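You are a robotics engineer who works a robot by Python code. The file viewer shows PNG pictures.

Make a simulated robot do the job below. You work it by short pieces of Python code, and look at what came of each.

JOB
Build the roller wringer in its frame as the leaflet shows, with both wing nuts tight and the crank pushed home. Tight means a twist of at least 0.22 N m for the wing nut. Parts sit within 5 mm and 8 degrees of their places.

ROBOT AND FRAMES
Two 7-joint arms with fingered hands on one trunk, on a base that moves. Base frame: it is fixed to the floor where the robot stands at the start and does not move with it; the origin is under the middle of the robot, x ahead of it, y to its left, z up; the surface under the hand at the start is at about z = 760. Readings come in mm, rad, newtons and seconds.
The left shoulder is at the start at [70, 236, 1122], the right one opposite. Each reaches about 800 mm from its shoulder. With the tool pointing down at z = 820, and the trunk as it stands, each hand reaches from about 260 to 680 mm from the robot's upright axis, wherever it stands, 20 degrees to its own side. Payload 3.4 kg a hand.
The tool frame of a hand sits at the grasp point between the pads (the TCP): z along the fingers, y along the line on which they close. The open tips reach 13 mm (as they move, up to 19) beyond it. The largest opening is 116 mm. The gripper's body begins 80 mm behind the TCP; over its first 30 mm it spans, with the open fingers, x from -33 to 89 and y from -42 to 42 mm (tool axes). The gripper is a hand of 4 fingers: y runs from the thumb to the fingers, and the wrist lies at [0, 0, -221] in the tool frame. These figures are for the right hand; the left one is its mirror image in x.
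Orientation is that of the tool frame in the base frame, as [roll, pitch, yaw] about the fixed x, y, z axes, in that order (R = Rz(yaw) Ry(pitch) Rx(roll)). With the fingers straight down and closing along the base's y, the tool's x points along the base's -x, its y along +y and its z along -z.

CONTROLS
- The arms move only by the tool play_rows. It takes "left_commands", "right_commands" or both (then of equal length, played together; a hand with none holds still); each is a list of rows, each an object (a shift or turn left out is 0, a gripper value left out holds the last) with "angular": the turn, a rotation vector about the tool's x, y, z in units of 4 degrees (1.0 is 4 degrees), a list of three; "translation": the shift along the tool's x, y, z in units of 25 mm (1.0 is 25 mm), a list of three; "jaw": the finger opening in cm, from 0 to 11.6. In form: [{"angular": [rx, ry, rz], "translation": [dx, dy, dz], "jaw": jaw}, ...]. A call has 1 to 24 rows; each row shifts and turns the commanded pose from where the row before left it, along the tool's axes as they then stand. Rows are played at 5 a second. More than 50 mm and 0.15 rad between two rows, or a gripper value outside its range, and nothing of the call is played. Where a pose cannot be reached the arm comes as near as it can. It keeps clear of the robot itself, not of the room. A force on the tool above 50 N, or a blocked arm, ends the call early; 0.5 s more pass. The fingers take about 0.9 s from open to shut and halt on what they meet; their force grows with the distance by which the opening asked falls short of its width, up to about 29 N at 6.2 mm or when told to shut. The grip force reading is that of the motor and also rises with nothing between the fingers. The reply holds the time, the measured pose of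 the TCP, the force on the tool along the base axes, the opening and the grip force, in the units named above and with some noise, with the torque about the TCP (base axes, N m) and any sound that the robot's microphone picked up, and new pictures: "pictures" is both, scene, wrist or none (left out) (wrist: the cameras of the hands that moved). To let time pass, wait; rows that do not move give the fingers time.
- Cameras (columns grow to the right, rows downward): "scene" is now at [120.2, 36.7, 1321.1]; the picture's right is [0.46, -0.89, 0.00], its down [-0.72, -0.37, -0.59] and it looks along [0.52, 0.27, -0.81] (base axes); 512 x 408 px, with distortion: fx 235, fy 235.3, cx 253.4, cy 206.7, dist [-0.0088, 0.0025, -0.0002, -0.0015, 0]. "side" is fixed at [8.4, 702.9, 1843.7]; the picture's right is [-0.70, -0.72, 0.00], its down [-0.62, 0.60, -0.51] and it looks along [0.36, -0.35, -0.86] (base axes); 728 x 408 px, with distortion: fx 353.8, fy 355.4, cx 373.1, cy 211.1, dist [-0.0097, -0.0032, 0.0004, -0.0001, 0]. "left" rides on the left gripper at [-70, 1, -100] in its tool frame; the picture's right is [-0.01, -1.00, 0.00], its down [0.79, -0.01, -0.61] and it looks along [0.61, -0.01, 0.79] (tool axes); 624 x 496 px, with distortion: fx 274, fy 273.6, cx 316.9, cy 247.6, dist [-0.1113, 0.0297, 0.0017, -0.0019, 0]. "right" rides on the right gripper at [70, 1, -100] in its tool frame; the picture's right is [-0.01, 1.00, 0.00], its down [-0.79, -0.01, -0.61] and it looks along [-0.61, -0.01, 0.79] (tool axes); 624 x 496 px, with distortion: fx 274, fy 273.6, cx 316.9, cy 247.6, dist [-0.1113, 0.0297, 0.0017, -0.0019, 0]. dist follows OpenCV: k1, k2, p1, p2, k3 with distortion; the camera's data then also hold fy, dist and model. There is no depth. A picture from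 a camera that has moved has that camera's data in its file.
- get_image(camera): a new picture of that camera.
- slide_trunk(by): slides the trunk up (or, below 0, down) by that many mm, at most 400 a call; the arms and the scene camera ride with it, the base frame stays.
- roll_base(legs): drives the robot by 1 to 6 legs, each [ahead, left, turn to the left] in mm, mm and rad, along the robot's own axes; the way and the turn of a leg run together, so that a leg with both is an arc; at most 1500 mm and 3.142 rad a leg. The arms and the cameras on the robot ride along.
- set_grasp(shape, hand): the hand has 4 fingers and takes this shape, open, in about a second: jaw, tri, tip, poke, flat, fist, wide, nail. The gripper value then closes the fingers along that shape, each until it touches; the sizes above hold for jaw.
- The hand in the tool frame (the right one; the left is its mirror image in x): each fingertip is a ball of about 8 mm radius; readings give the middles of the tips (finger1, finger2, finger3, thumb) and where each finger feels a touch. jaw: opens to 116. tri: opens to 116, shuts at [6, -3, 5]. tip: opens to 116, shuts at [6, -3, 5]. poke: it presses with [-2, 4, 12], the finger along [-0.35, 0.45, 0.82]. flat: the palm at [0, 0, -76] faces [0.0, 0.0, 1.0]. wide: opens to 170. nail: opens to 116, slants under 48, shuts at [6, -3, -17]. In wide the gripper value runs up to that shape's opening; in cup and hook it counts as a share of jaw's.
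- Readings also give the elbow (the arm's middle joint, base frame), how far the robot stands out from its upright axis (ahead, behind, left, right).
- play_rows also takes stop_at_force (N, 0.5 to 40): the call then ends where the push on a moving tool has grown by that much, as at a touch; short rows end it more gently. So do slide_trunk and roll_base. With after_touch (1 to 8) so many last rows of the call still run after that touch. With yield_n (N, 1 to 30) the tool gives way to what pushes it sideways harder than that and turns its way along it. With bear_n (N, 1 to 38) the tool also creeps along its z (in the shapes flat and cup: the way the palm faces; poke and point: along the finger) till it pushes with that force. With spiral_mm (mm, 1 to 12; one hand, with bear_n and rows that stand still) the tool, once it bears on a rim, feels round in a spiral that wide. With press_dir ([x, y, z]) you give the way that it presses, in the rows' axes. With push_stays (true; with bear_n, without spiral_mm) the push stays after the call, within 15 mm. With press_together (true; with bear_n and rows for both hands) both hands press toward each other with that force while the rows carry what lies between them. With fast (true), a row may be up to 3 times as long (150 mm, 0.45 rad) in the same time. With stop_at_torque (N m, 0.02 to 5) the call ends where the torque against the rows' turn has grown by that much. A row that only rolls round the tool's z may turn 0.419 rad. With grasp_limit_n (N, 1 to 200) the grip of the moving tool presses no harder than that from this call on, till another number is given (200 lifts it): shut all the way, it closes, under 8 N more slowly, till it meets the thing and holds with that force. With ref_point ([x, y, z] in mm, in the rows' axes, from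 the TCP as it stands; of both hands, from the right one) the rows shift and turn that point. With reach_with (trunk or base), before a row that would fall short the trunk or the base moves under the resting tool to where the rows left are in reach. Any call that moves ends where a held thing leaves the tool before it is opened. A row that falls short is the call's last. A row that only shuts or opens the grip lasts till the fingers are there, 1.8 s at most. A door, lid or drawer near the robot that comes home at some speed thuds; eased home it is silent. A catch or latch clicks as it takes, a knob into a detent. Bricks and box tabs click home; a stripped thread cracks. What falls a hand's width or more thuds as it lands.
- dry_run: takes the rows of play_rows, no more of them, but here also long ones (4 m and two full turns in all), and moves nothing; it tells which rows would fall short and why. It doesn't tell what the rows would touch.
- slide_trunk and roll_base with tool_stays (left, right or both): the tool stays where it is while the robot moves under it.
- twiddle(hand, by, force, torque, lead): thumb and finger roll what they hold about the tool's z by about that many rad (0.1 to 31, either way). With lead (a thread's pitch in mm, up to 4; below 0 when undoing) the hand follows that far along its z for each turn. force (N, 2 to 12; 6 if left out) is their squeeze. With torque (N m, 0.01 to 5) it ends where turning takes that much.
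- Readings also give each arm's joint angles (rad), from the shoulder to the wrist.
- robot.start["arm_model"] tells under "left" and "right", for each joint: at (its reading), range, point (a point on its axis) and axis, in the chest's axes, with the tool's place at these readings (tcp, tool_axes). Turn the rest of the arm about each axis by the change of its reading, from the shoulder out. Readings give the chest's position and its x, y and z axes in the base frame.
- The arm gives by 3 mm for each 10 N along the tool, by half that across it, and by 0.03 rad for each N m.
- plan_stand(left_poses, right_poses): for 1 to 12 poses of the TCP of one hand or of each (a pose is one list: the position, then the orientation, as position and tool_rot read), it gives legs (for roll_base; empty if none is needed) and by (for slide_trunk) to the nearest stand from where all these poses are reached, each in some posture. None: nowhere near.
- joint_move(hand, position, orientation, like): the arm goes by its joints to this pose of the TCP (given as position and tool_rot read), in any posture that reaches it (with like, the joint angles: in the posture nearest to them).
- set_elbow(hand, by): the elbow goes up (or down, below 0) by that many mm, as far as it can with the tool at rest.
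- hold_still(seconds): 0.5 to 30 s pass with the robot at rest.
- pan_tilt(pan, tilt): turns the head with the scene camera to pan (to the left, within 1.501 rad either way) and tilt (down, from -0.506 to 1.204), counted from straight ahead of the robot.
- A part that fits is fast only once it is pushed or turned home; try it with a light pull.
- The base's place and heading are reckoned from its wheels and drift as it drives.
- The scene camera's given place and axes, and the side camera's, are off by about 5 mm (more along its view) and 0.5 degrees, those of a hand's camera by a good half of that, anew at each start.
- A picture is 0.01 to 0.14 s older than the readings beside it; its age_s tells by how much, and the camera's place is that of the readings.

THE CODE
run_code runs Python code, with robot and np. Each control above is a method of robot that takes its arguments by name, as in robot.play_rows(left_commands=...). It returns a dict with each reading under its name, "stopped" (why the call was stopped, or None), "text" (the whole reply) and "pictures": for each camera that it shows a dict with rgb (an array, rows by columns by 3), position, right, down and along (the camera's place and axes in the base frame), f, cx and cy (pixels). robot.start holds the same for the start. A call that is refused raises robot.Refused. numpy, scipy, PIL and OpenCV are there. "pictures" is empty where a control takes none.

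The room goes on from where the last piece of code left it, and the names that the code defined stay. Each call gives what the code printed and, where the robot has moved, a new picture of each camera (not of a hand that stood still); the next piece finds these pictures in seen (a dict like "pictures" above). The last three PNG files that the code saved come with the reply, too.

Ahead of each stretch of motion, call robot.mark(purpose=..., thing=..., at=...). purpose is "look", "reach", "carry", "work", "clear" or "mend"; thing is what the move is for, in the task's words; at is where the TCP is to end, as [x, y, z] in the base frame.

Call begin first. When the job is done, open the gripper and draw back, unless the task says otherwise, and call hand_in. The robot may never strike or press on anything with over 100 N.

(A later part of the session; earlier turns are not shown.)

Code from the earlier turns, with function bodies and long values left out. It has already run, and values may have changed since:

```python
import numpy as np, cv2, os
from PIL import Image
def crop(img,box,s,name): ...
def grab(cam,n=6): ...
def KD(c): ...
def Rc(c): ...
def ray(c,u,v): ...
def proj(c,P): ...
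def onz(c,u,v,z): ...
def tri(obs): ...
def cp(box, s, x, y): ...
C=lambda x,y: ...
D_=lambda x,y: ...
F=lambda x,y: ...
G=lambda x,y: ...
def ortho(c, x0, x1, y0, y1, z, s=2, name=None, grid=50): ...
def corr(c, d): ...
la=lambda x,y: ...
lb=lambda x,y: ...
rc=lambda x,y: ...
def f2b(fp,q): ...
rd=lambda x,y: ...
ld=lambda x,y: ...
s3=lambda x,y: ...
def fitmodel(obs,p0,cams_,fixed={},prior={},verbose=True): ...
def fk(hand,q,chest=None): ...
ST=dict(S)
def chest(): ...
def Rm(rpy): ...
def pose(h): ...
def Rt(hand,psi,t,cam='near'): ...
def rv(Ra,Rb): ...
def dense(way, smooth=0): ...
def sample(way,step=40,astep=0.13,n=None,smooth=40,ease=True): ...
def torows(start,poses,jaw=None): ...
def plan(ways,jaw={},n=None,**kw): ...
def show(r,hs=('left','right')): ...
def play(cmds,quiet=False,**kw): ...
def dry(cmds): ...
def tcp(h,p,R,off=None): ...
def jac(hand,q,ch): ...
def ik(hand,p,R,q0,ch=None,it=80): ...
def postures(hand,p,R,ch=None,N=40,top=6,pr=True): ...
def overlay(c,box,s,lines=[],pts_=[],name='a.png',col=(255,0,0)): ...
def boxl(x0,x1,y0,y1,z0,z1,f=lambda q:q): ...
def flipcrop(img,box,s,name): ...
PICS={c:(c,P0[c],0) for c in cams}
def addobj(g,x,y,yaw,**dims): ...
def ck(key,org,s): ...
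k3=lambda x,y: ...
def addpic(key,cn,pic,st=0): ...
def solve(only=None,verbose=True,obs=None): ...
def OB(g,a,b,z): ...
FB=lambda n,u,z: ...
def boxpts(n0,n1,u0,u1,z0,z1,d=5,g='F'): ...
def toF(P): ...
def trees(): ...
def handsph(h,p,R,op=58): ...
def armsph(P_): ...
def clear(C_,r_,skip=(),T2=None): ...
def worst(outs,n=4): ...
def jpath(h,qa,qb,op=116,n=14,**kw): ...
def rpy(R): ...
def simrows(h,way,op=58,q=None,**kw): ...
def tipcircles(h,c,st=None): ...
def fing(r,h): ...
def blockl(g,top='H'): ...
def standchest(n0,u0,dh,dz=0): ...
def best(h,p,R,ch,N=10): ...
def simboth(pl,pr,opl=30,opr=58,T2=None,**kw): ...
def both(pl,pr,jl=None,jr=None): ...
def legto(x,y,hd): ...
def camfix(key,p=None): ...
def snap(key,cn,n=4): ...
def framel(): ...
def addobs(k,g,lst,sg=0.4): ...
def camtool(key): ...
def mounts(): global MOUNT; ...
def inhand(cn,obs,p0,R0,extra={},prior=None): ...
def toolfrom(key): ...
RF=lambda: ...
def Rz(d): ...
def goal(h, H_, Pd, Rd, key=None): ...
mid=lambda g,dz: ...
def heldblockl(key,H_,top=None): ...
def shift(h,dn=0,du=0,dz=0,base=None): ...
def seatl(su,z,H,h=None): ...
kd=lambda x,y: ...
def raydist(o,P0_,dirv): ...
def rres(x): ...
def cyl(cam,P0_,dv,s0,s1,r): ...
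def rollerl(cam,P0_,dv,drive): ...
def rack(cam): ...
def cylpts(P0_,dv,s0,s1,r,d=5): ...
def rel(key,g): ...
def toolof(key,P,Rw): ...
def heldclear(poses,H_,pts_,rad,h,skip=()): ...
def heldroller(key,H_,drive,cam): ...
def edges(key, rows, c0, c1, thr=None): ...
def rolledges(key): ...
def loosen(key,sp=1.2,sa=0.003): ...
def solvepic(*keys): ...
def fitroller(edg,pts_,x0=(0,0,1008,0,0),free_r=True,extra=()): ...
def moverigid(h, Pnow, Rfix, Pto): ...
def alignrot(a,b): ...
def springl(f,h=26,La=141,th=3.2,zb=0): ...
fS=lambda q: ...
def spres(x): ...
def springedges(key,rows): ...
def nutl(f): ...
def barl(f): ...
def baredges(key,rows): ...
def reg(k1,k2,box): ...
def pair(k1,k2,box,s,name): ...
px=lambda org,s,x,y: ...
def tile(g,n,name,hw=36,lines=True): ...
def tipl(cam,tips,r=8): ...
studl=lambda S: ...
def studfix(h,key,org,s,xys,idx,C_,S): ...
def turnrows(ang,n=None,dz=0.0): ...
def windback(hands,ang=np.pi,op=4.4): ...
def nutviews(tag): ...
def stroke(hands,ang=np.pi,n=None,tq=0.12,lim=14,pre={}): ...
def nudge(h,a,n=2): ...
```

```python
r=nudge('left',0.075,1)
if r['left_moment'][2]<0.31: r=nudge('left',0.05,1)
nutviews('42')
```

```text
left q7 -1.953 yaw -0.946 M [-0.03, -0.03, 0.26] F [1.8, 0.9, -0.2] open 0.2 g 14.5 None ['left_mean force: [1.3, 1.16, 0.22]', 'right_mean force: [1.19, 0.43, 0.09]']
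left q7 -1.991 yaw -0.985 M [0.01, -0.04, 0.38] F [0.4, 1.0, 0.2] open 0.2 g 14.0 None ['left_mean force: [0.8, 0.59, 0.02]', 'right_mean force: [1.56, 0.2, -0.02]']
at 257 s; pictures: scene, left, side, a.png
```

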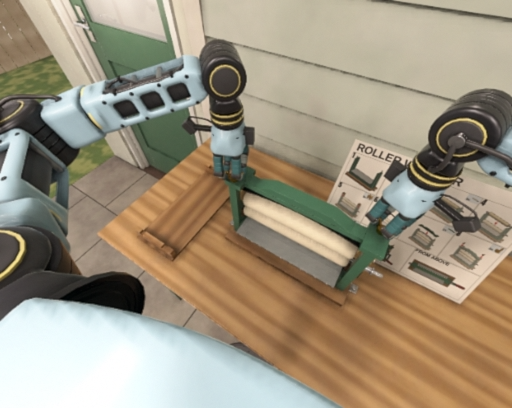

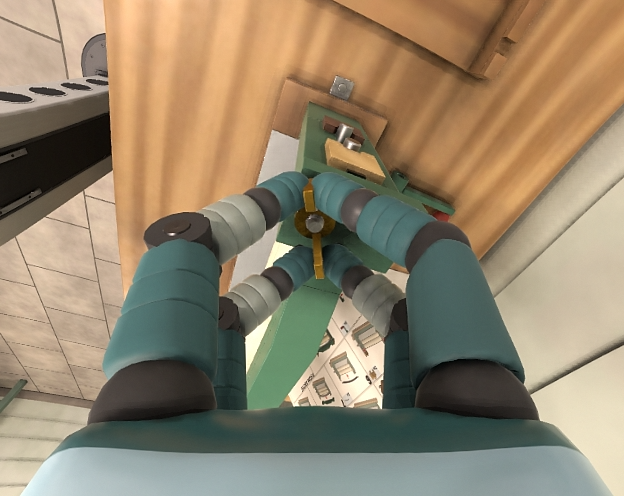

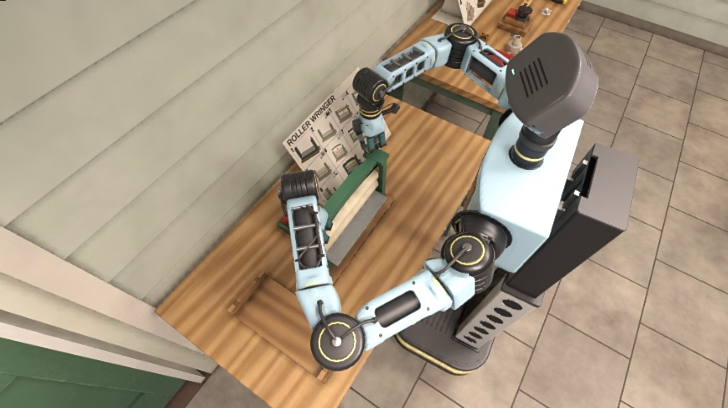

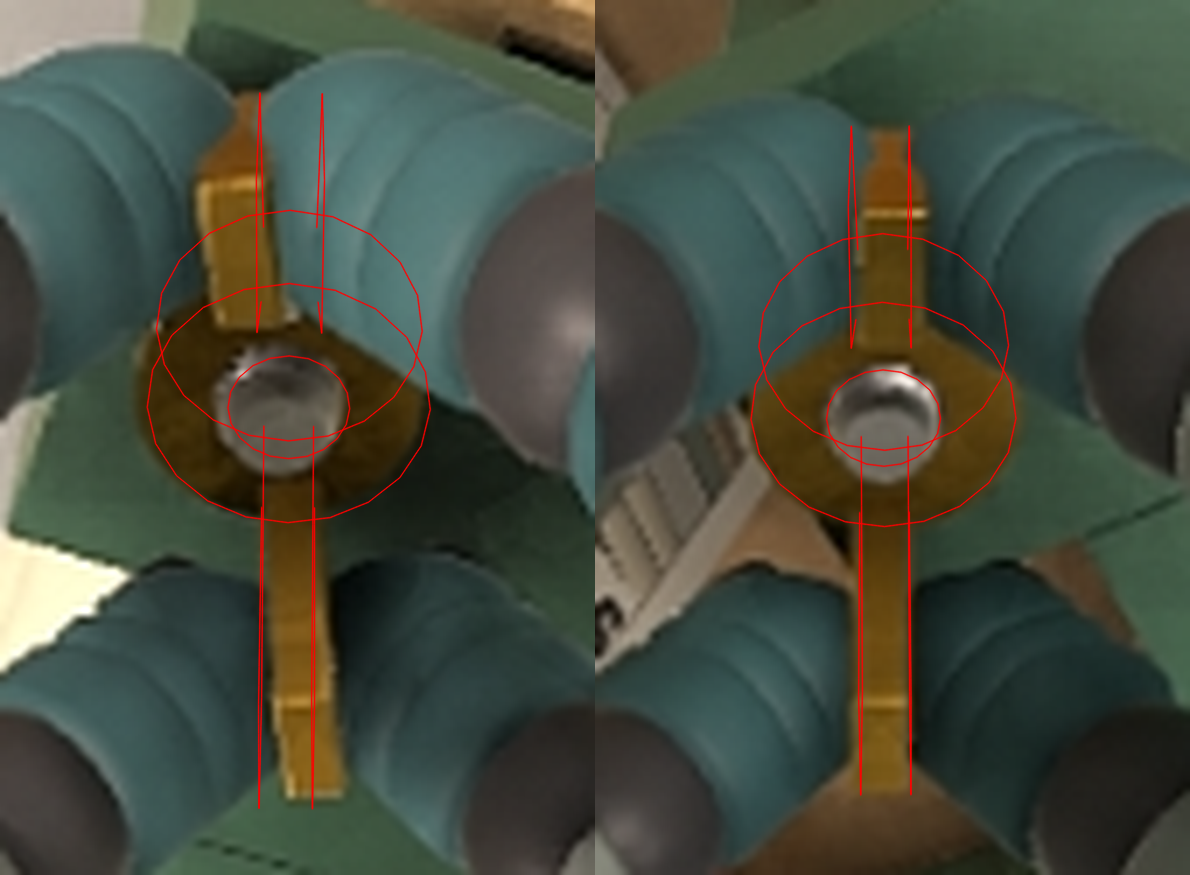

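```python
robot.mark(purpose='work',thing='right wing nut',at=pose('right')[0].round().tolist())
q0=ST['right_joint angles'][6]
r=robot.play_rows(right_commands=turnrows(1.09,8),stop_at_torque=0.10); ST.update(r); show(r,['left','right']); print(r['right_joint angles'][6]-q0)
nutviews('43')
```

```text
t 259.0 stopped: None
left p [402.1, 523.1, 1027.3] rpy [-179.7   -0.2  -56.3] F [0.4, 1.5, 1.1] M [0.02, -0.01, 0.36] open 0.2 g 13.9
   q [1.319, 1.096, -1.183, 1.998, 1.525, -1.756, -1.991] elbow [128.7, 655.0, 1191.9]
right p [518.8, 210.7, 1027.6] rpy [ 179.9    0.  -167.1] F [3.9, -1.3, 0.8] M [0.03, -0.05, -0.01] open 0.1 g 13.7
   q [1.628, 0.548, -1.543, 1.778, -1.515, 1.614, 2.89] elbow [477.8, -94.8, 1234.5]
  > left_touch: [[-19.6, 4.7, 4.8], [16.9, 1.1, 3.7], [18.9, -2.6, 5.1], [-18.4, 1.0, 3.8]]
  > right_touch: [[19.3, 3.3, 4.2], [-17.6, 1.5, 5.2], [-19.0, -2.5, 3.5], [18.2, -1.3, 3.8]]
  > right joints allow a turn about the tool's z of: [0.175, -5.76]
1.096
at 259 s; pictures: scene, right, side, a.png
```

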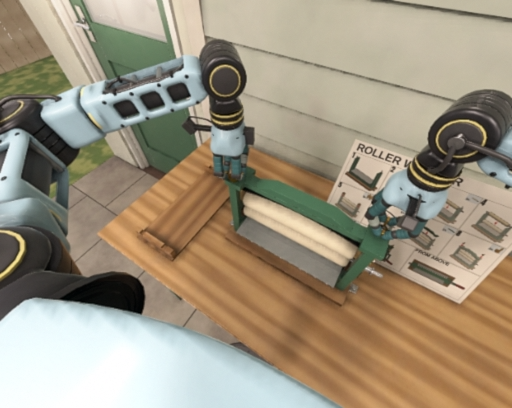

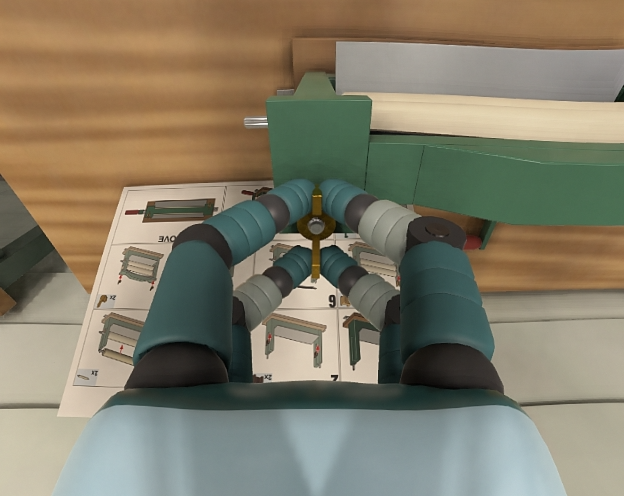

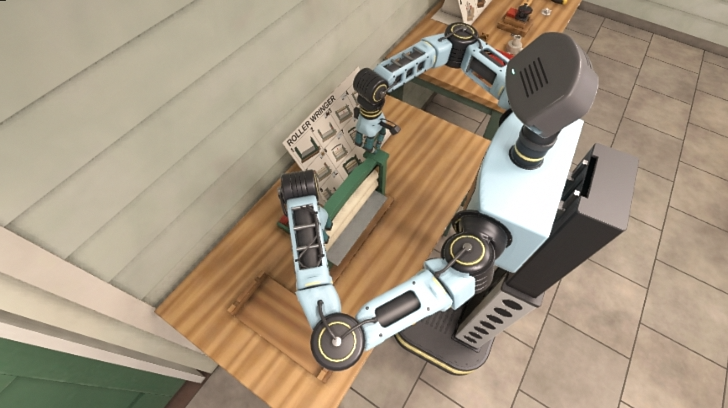

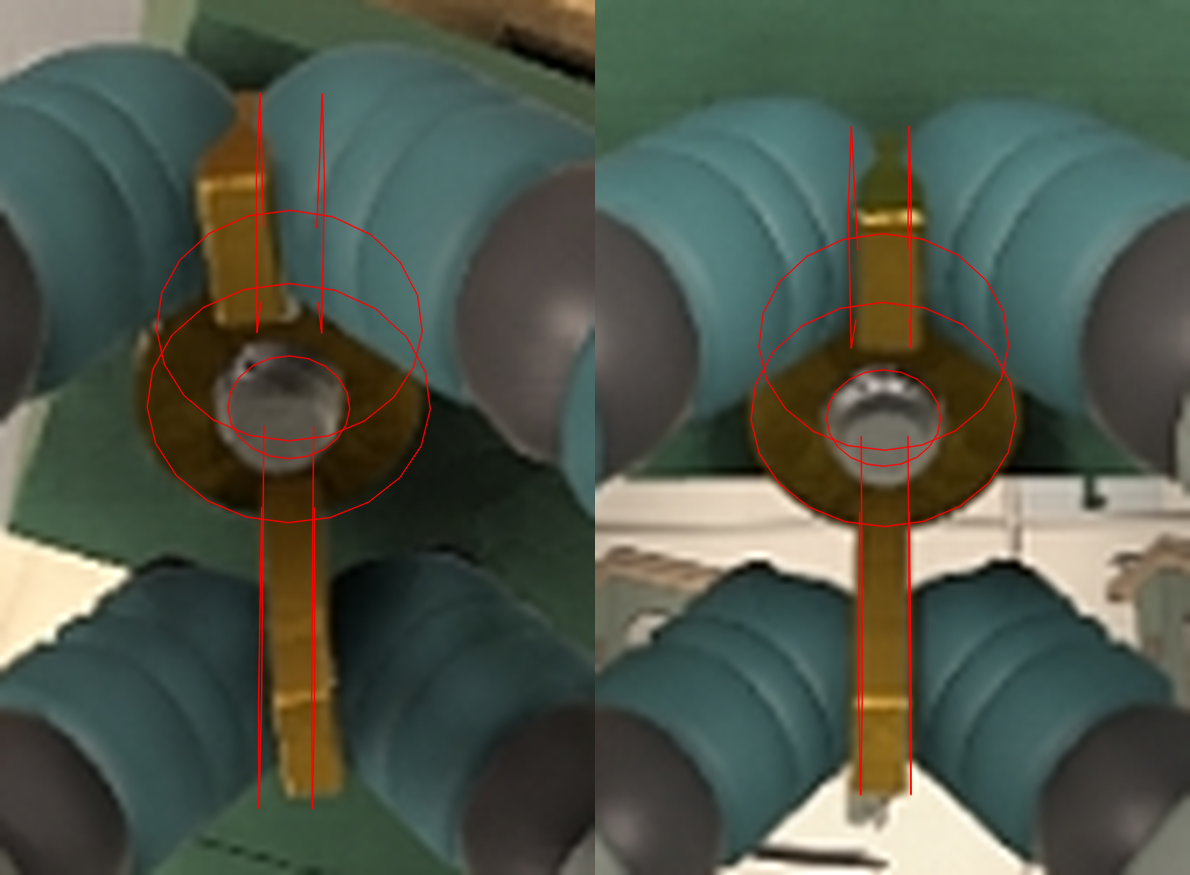

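```python
rows=[{'jaw':4.4}]+turnrows(-np.pi); rows[-1]['jaw']=3.0
r=robot.play_rows(right_commands=rows,left_commands=[{'jaw':3.6}]+[{} for _ in rows[1:]]); ST.update(r)
r=stroke(['right'],n=22,tq=0.10)
show(r,['left'])
nutviews('44')
```

```text
gripped {'right': (0.0, [-1.1, 2.4, 0.9], -0.01)}
right z 1027.4 -> 1027.0 dq7 2.45 F [2.1, 0.7, 0.0] M [0.01, -0.03, -0.11] open 0.0
t 268.2 stopped stopped in row 19 (right hand): the torque grew by the amount asked; the commanded pose is now the measured one []
t 268.2 stopped: stopped in row 19 (right hand): the torque grew by the amount asked; the commanded pose is now the measured one
left p [401.8, 522.9, 1026.0] rpy [-179.7   -0.3  -57.1] F [-0.2, -0.3, -0.3] M [0.02, -0.03, 0.03] open 36.9 g 0.0
   q [1.319, 1.096, -1.185, 2.0, 1.525, -1.756, -2.0] elbow [128.7, 655.0, 1191.9]
  > right_touch: [[19.3, 3.9, 4.4], [-17.8, 0.8, 3.7], [-18.5, -2.8, 4.2], [18.1, 0.1, 3.8]]
  > right joints allow a turn about the tool's z of: [0.873, -5.061]
  > stopped in row 19 (right hand): the torque grew by the amount asked; the commanded pose is now the measured one
at 268 s; pictures: scene, right, left, side, a.png
```

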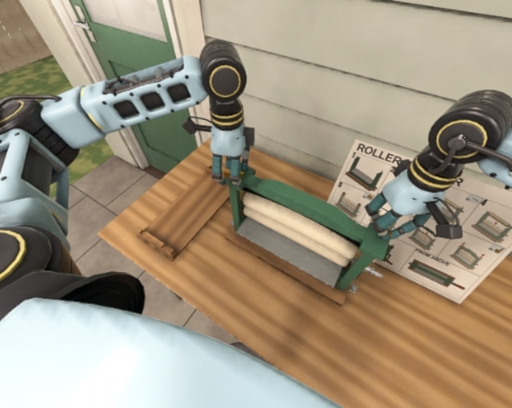

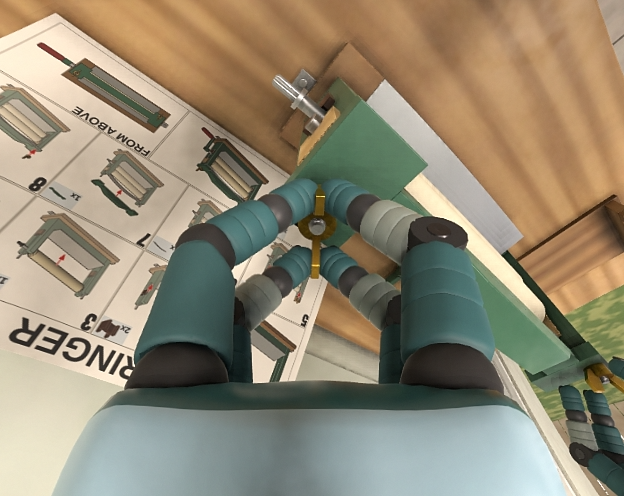

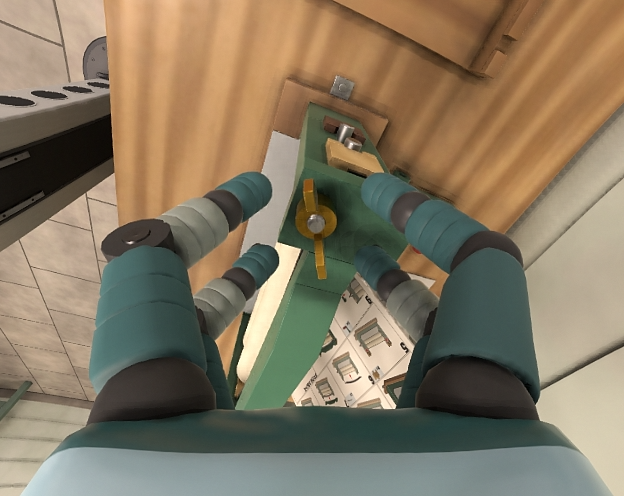

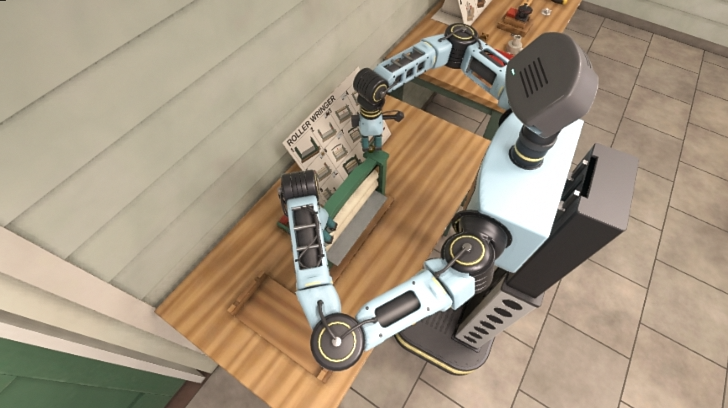

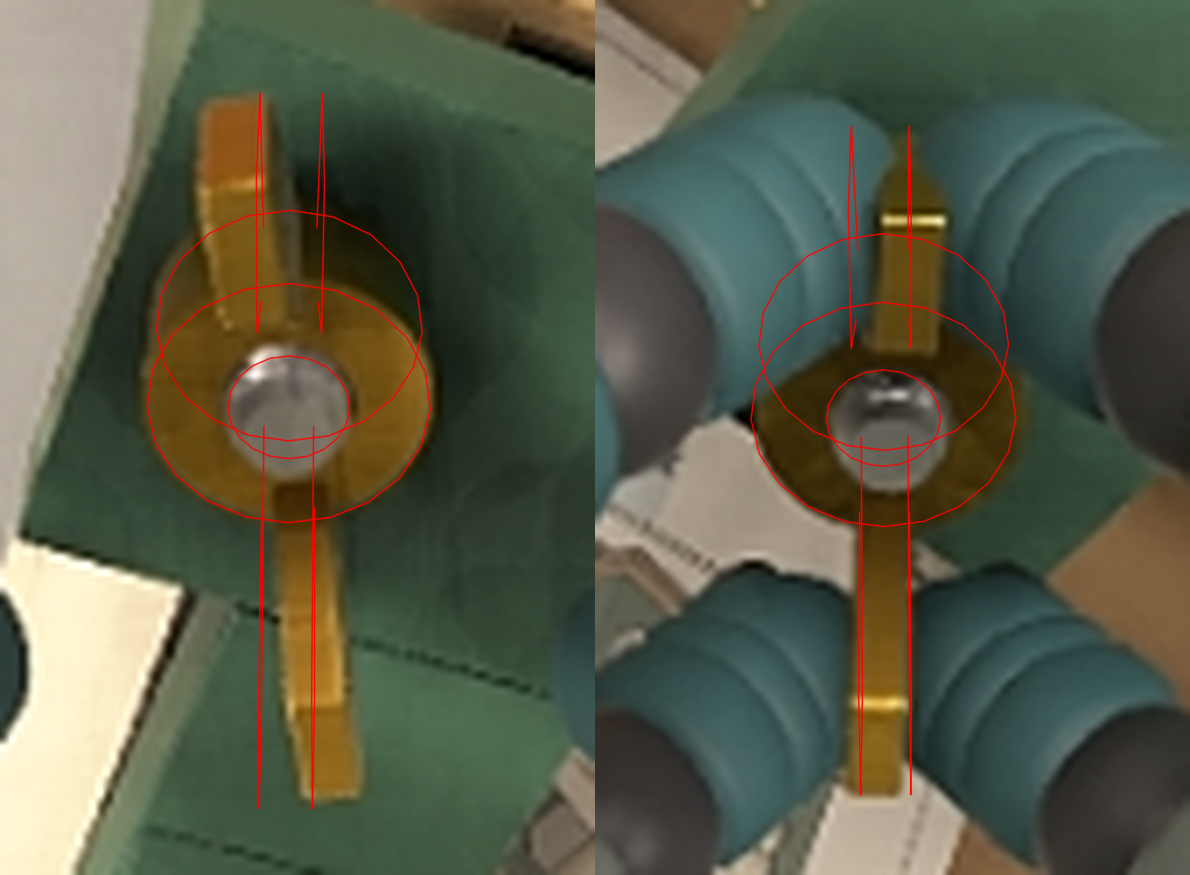

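```python
print(ST['right_joint angles'][6])
r=nudge('right',0.17)
for i in range(4):
    if r['right_moment'][2]>=0.34 or r['stopped']: break
    r=nudge('right',float(np.clip((0.38-r['right_moment'][2])/2.2,0.035,0.09)),1)
nutviews('45')
```

```text
2.194
right q7 2.349 yaw -2.373 M [-0.05, 0.02, 0.26] F [2.3, 0.8, 0.1] open 0.0 g 14.4 None ['left_mean force: [0.25, 0.17, 0.34]', 'right_mean force: [1.87, 0.8, -0.19]']
right q7 2.402 yaw -2.427 M [0.0, -0.02, 0.28] F [2.2, 1.2, -0.5] open 0.0 g 14.1 None ['left_mean force: [-0.25, 0.19, -0.23]', 'right_mean force: [1.89, 0.82, 0.16]']
right q7 2.445 yaw -2.469 M [-0.02, -0.01, 0.31] F [2.6, 0.9, -0.3] open 0.0 g 13.8 None ['left_mean force: [-0.14, -0.16, 0.34]', 'right_mean force: [2.57, 0.75, -0.24]']
right q7 2.48 yaw -2.505 M [-0.04, 0.02, 0.34] F [5.2, -0.2, 0.8] open 0.0 g 14.1 None ['left_mean force: [0.02, -0.02, 0.14]', 'right_mean force: [3.62, 0.18, 1.43]']
at 272 s; pictures: scene, right, side, a.png
```

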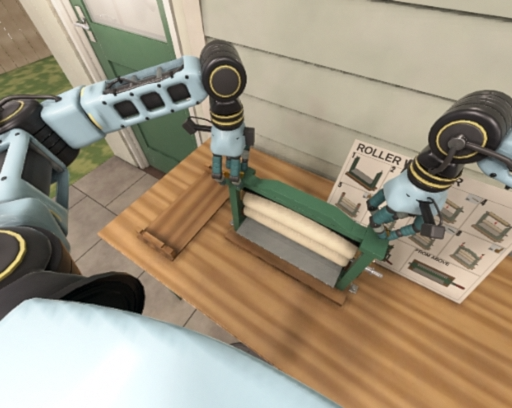

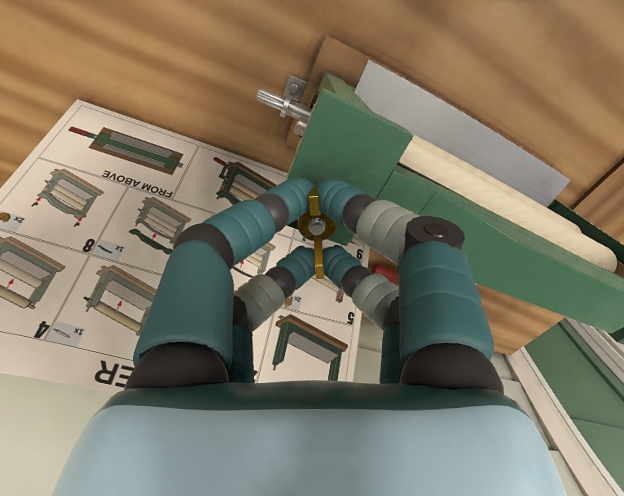

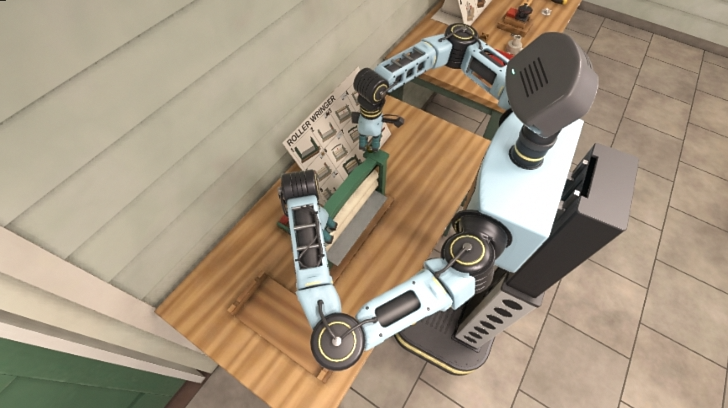

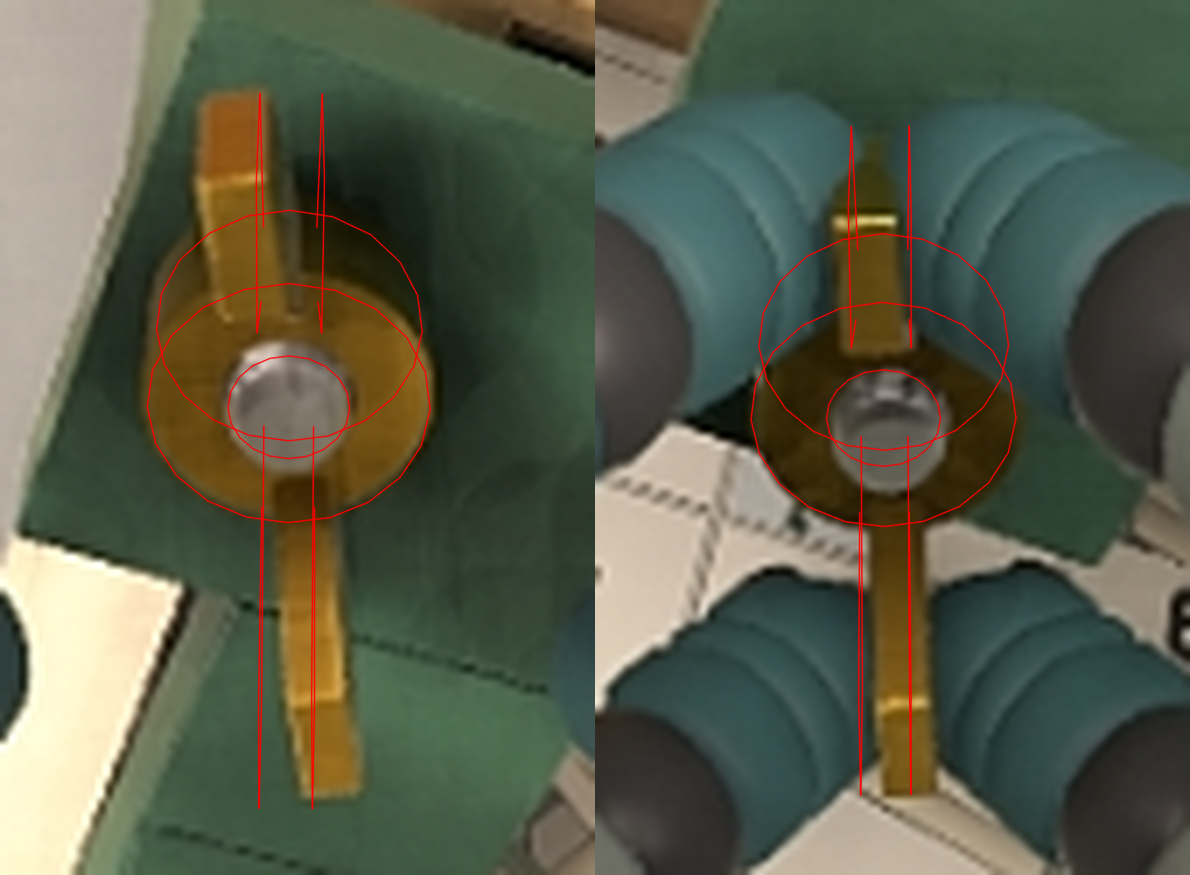

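```python
CAM={k:camfix(k) for k in PICS}
crop(PICS['Lp35'][1]['rgb'],(410,35,555,145),8,'a.png')
crop(PICS['R30'][1]['rgb'],(485,0,605,150),7,'b.png')
crop(PICS['R25'][1]['rgb'],(130,130,260,235),8,'c.png')
P_=FB(165,110,775); L=[]
for k_,c_ in CAM.items():
    d=P_-c_['position']
    if d@c_['along']<30: continue
    uv=proj(c_,P_).ravel(); h_,w_=c_['rgb'].shape[:2]
    if 15<uv[0]<w_-15 and 15<uv[1]<h_-15 and d@c_['along']/np.linalg.norm(d)>0.5: L.append((round(np.linalg.norm(d)),k_,uv.round().tolist(),toF(c_['position']).round().tolist()))
for l in sorted(L)[:60]: print(l)
```

```text
(323, 'Lp10', [159.0, 259.0], [1.0, -74.0, 984.0])
(352, 'Lp14', [175.0, 230.0], [-2.0, -67.0, 1030.0])
(395, 'Lp38', [481.0, 79.0], [14.0, 221.0, 1122.0])
(396, 'Lp39', [482.0, 78.0], [13.0, 221.0, 1123.0])
(397, 'Lp37', [480.0, 78.0], [13.0, 222.0, 1124.0])
(399, 'Lp35', [481.0, 78.0], [13.0, 222.0, 1126.0])
(405, 'R20', [194.0, 213.0], [-3.0, -72.0, 1095.0])
(407, 'Lp9', [196.0, 204.0], [2.0, -68.0, 1102.0])
(408, 'Lp13', [198.0, 200.0], [2.0, -64.0, 1105.0])
(414, 'Lp36', [173.0, 154.0], [-55.0, 105.0, 1126.0])
(423, 'Lp44', [423.0, 199.0], [-45.0, 229.0, 1123.0])
(423, 'Lp45', [423.0, 199.0], [-45.0, 228.0, 1123.0])
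(424, 'Lp42', [420.0, 201.0], [-45.0, 230.0, 1124.0])
(424, 'Lp43', [420.0, 201.0], [-45.0, 229.0, 1124.0])
(425, 'R25', [201.0, 205.0], [-2.0, -73.0, 1120.0])
(427, 'Lp41', [411.0, 211.0], [-52.0, 226.0, 1124.0])
(428, 'Lp40', [399.0, 218.0], [-57.0, 222.0, 1123.0])
(428, 'R19', [201.0, 205.0], [-2.0, -75.0, 1123.0])
(442, 'R24', [205.0, 199.0], [-3.0, -72.0, 1141.0])
(455, 'R23', [209.0, 188.0], [-2.0, -69.0, 1159.0])
(463, 'R5', [507.0, 284.0], [-101.0, -164.0, 1037.0])
(481, 'R32', [555.0, 93.0], [-37.0, -122.0, 1145.0])
(483, 'Lp3', [103.0, 35.0], [66.0, -134.0, 1180.0])
(483, 'R14', [498.0, 266.0], [-99.0, -163.0, 1074.0])
(483, 'R15', [498.0, 266.0], [-97.0, -163.0, 1075.0])
(484, 'R31', [550.0, 91.0], [-35.0, -121.0, 1150.0])
(496, 'R29', [558.0, 68.0], [-20.0, -139.0, 1162.0])
(496, 'R30', [558.0, 69.0], [-21.0, -138.0, 1163.0])
(497, 'R43', [490.0, 219.0], [-51.0, -162.0, 1130.0])
(498, 'R39', [491.0, 218.0], [-51.0, -163.0, 1132.0])
(499, 'R37', [491.0, 218.0], [-51.0, -163.0, 1133.0])
(499, 'R38', [491.0, 218.0], [-49.0, -164.0, 1132.0])
(500, 'R33', [491.0, 215.0], [-50.0, -162.0, 1136.0])
(500, 'R34', [491.0, 215.0], [-50.0, -162.0, 1136.0])
(512, 'R45', [428.0, 266.0], [-45.0, -193.0, 1130.0])
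(519, 'R4', [481.0, 248.0], [-102.0, -165.0, 1125.0])
(519, 'R44', [382.0, 285.0], [-35.0, -211.0, 1130.0])
(523, 'R13', [480.0, 244.0], [-100.0, -162.0, 1134.0])
(523, 'R40', [318.0, 295.0], [-14.0, -228.0, 1131.0])
(524, 'R42', [317.0, 295.0], [-13.0, -231.0, 1132.0])
(525, 'R41', [317.0, 295.0], [-13.0, -231.0, 1132.0])
(536, 'R21', [100.0, 414.0], [-155.0, -296.0, 917.0])
(541, 'R22', [91.0, 442.0], [-157.0, -310.0, 887.0])
(562, 'R3', [466.0, 224.0], [-99.0, -164.0, 1188.0])
(616, 'R8', [548.0, 204.0], [-46.0, -305.0, 1179.0])
(617, 'R11', [547.0, 204.0], [-47.0, -305.0, 1179.0])
(617, 'R12', [547.0, 204.0], [-48.0, -306.0, 1179.0])
(617, 'R9', [548.0, 204.0], [-46.0, -305.0, 1179.0])
(618, 'R10', [547.0, 203.0], [-46.0, -306.0, 1180.0])
(640, 'R2', [288.0, 452.0], [-0.0, -488.0, 935.0])
(646, 'Lp2', [450.0, 473.0], [-129.0, -455.0, 881.0])
(683, 'Lp1', [415.0, 272.0], [-162.0, -482.0, 876.0])
(746, 'Sc7', [285.0, 177.0], [-316.0, -80.0, 1313.0])
(747, 'Sc11', [286.0, 178.0], [-316.0, -77.0, 1315.0])
(747, 'Sc12', [286.0, 178.0], [-316.0, -77.0, 1315.0])
(747, 'Sc13', [286.0, 178.0], [-316.0, -77.0, 1315.0])
(747, 'Sc6', [285.0, 177.0], [-316.0, -80.0, 1314.0])
(748, 'Sc4', [285.0, 178.0], [-316.0, -80.0, 1315.0])
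(748, 'Sc5', [285.0, 178.0], [-316.0, -80.0, 1315.0])
(748, 'Sc8', [286.0, 178.0], [-317.0, -78.0, 1316.0])
at 272 s; pictures: a.png, b.png, c.png
```

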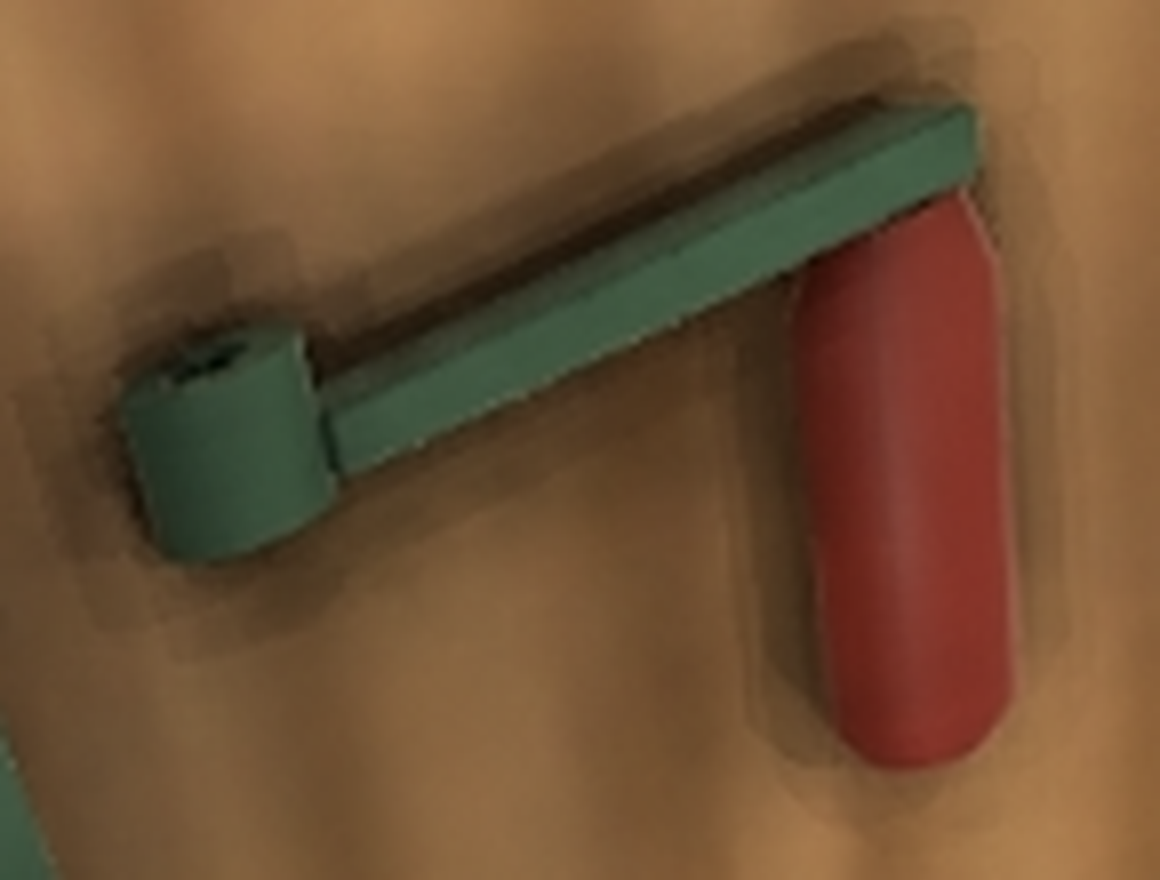

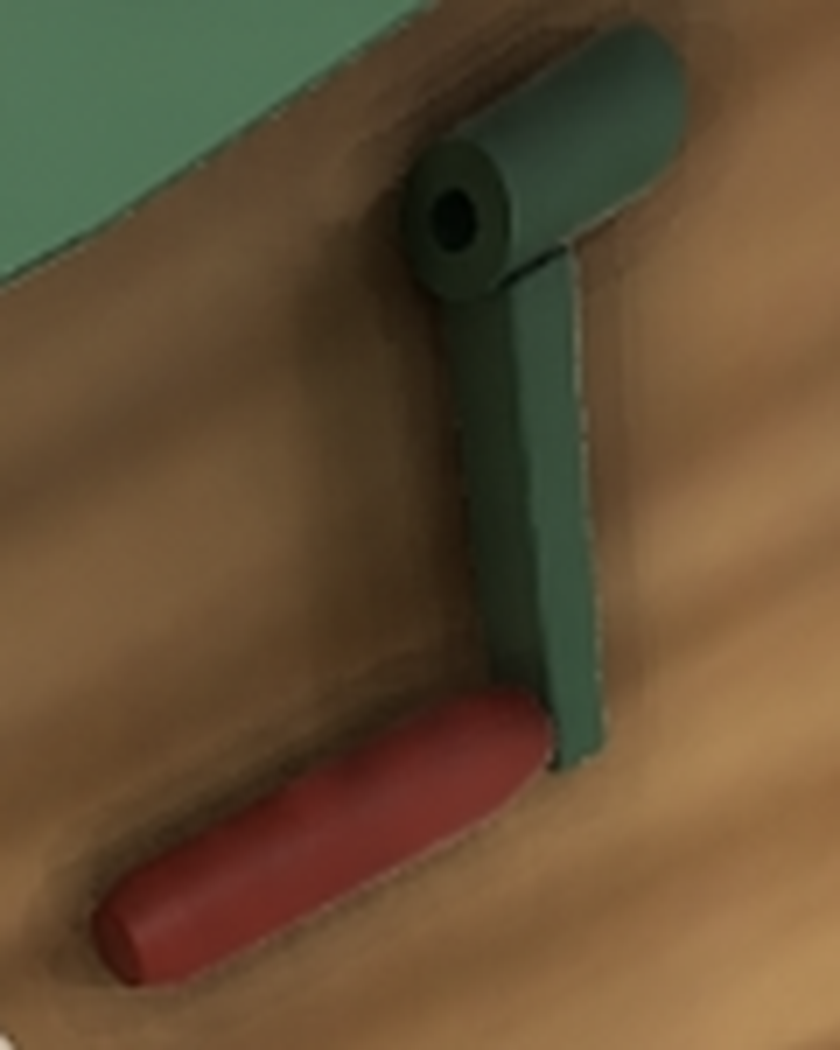

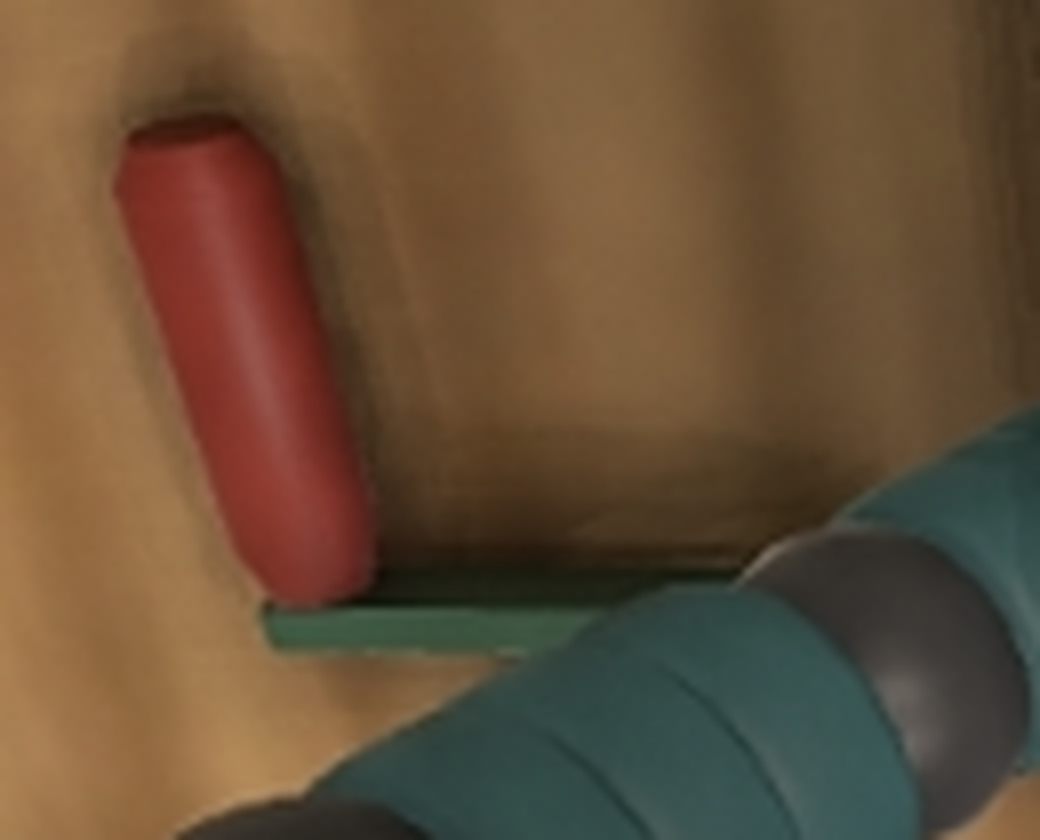

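```python
def stack(keys,box,s,gain=1.0,gamma=1.0):
    x0,y0,x1,y1=box; acc=0
    for k_ in keys:
        d=np.zeros(2) if k_==keys[0] else reg(keys[0],k_,(x0-4,y0-4,x1+4,y1+4))[0]
        M=np.array([[1/s,0,x0+d[0]+0.5/s-0.5],[0,1/s,y0+d[1]+0.5/s-0.5]],np.float32)
        acc=acc+cv2.warpAffine(PICS[k_][1]['rgb'].astype(np.float32),M,((x1-x0)*s,(y1-y0)*s),flags=cv2.INTER_CUBIC|cv2.WARP_INVERSE_MAP)
    im=np.clip(acc/len(keys)*gain/255,0,1)**gamma
    return (im*255).astype(np.uint8)
Image.fromarray(stack(['Lp35','Lp37','Lp38','Lp39'],(420,68,460,110),22,2.0,0.8)).save('a.png')
ims=[]
for k_ in ['R40','R44','R45','R43','R36','R21']:
    uv=proj(CAM[k_],FB(-0.5,-208,890.2)).ravel().round().astype(int)
    x0,y0=max(0,uv[0]-28),max(0,uv[1]-28)
    im=np.array(Image.fromarray(PICS[k_][1]['rgb'][y0:y0+56,x0:x0+56]).resize((448,448),Image.LANCZOS)); cv2.putText(im,k_,(5,20),0,0.7,(255,255,255),2); ims.append(im)
Image.fromarray(np.concatenate([np.concatenate(ims[:3],1),np.concatenate(ims[3:],1)])).save('b.png')
ims=[]
for k_ in ['Lp14','Lp10','Lp9','Lp13','R36','Lp32']:
    uv=proj(CAM[k_],FB(125,120,773)).ravel().round().astype(int)
    x0,y0=max(0,uv[0]-35),max(0,uv[1]-35)
    im=np.array(Image.fromarray(PICS[k_][1]['rgb'][y0:y0+70,x0:x0+70]).resize((448,448),Image.LANCZOS)); cv2.putText(im,k_,(5,20),0,0.7,(255,255,255),2); ims.append(im)
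Image.fromarray(np.concatenate([np.concatenate(ims[:3],1),np.concatenate(ims[3:],1)])).save('c.png')
```

```text
at 272 s; pictures: a.png, b.png, c.png
```

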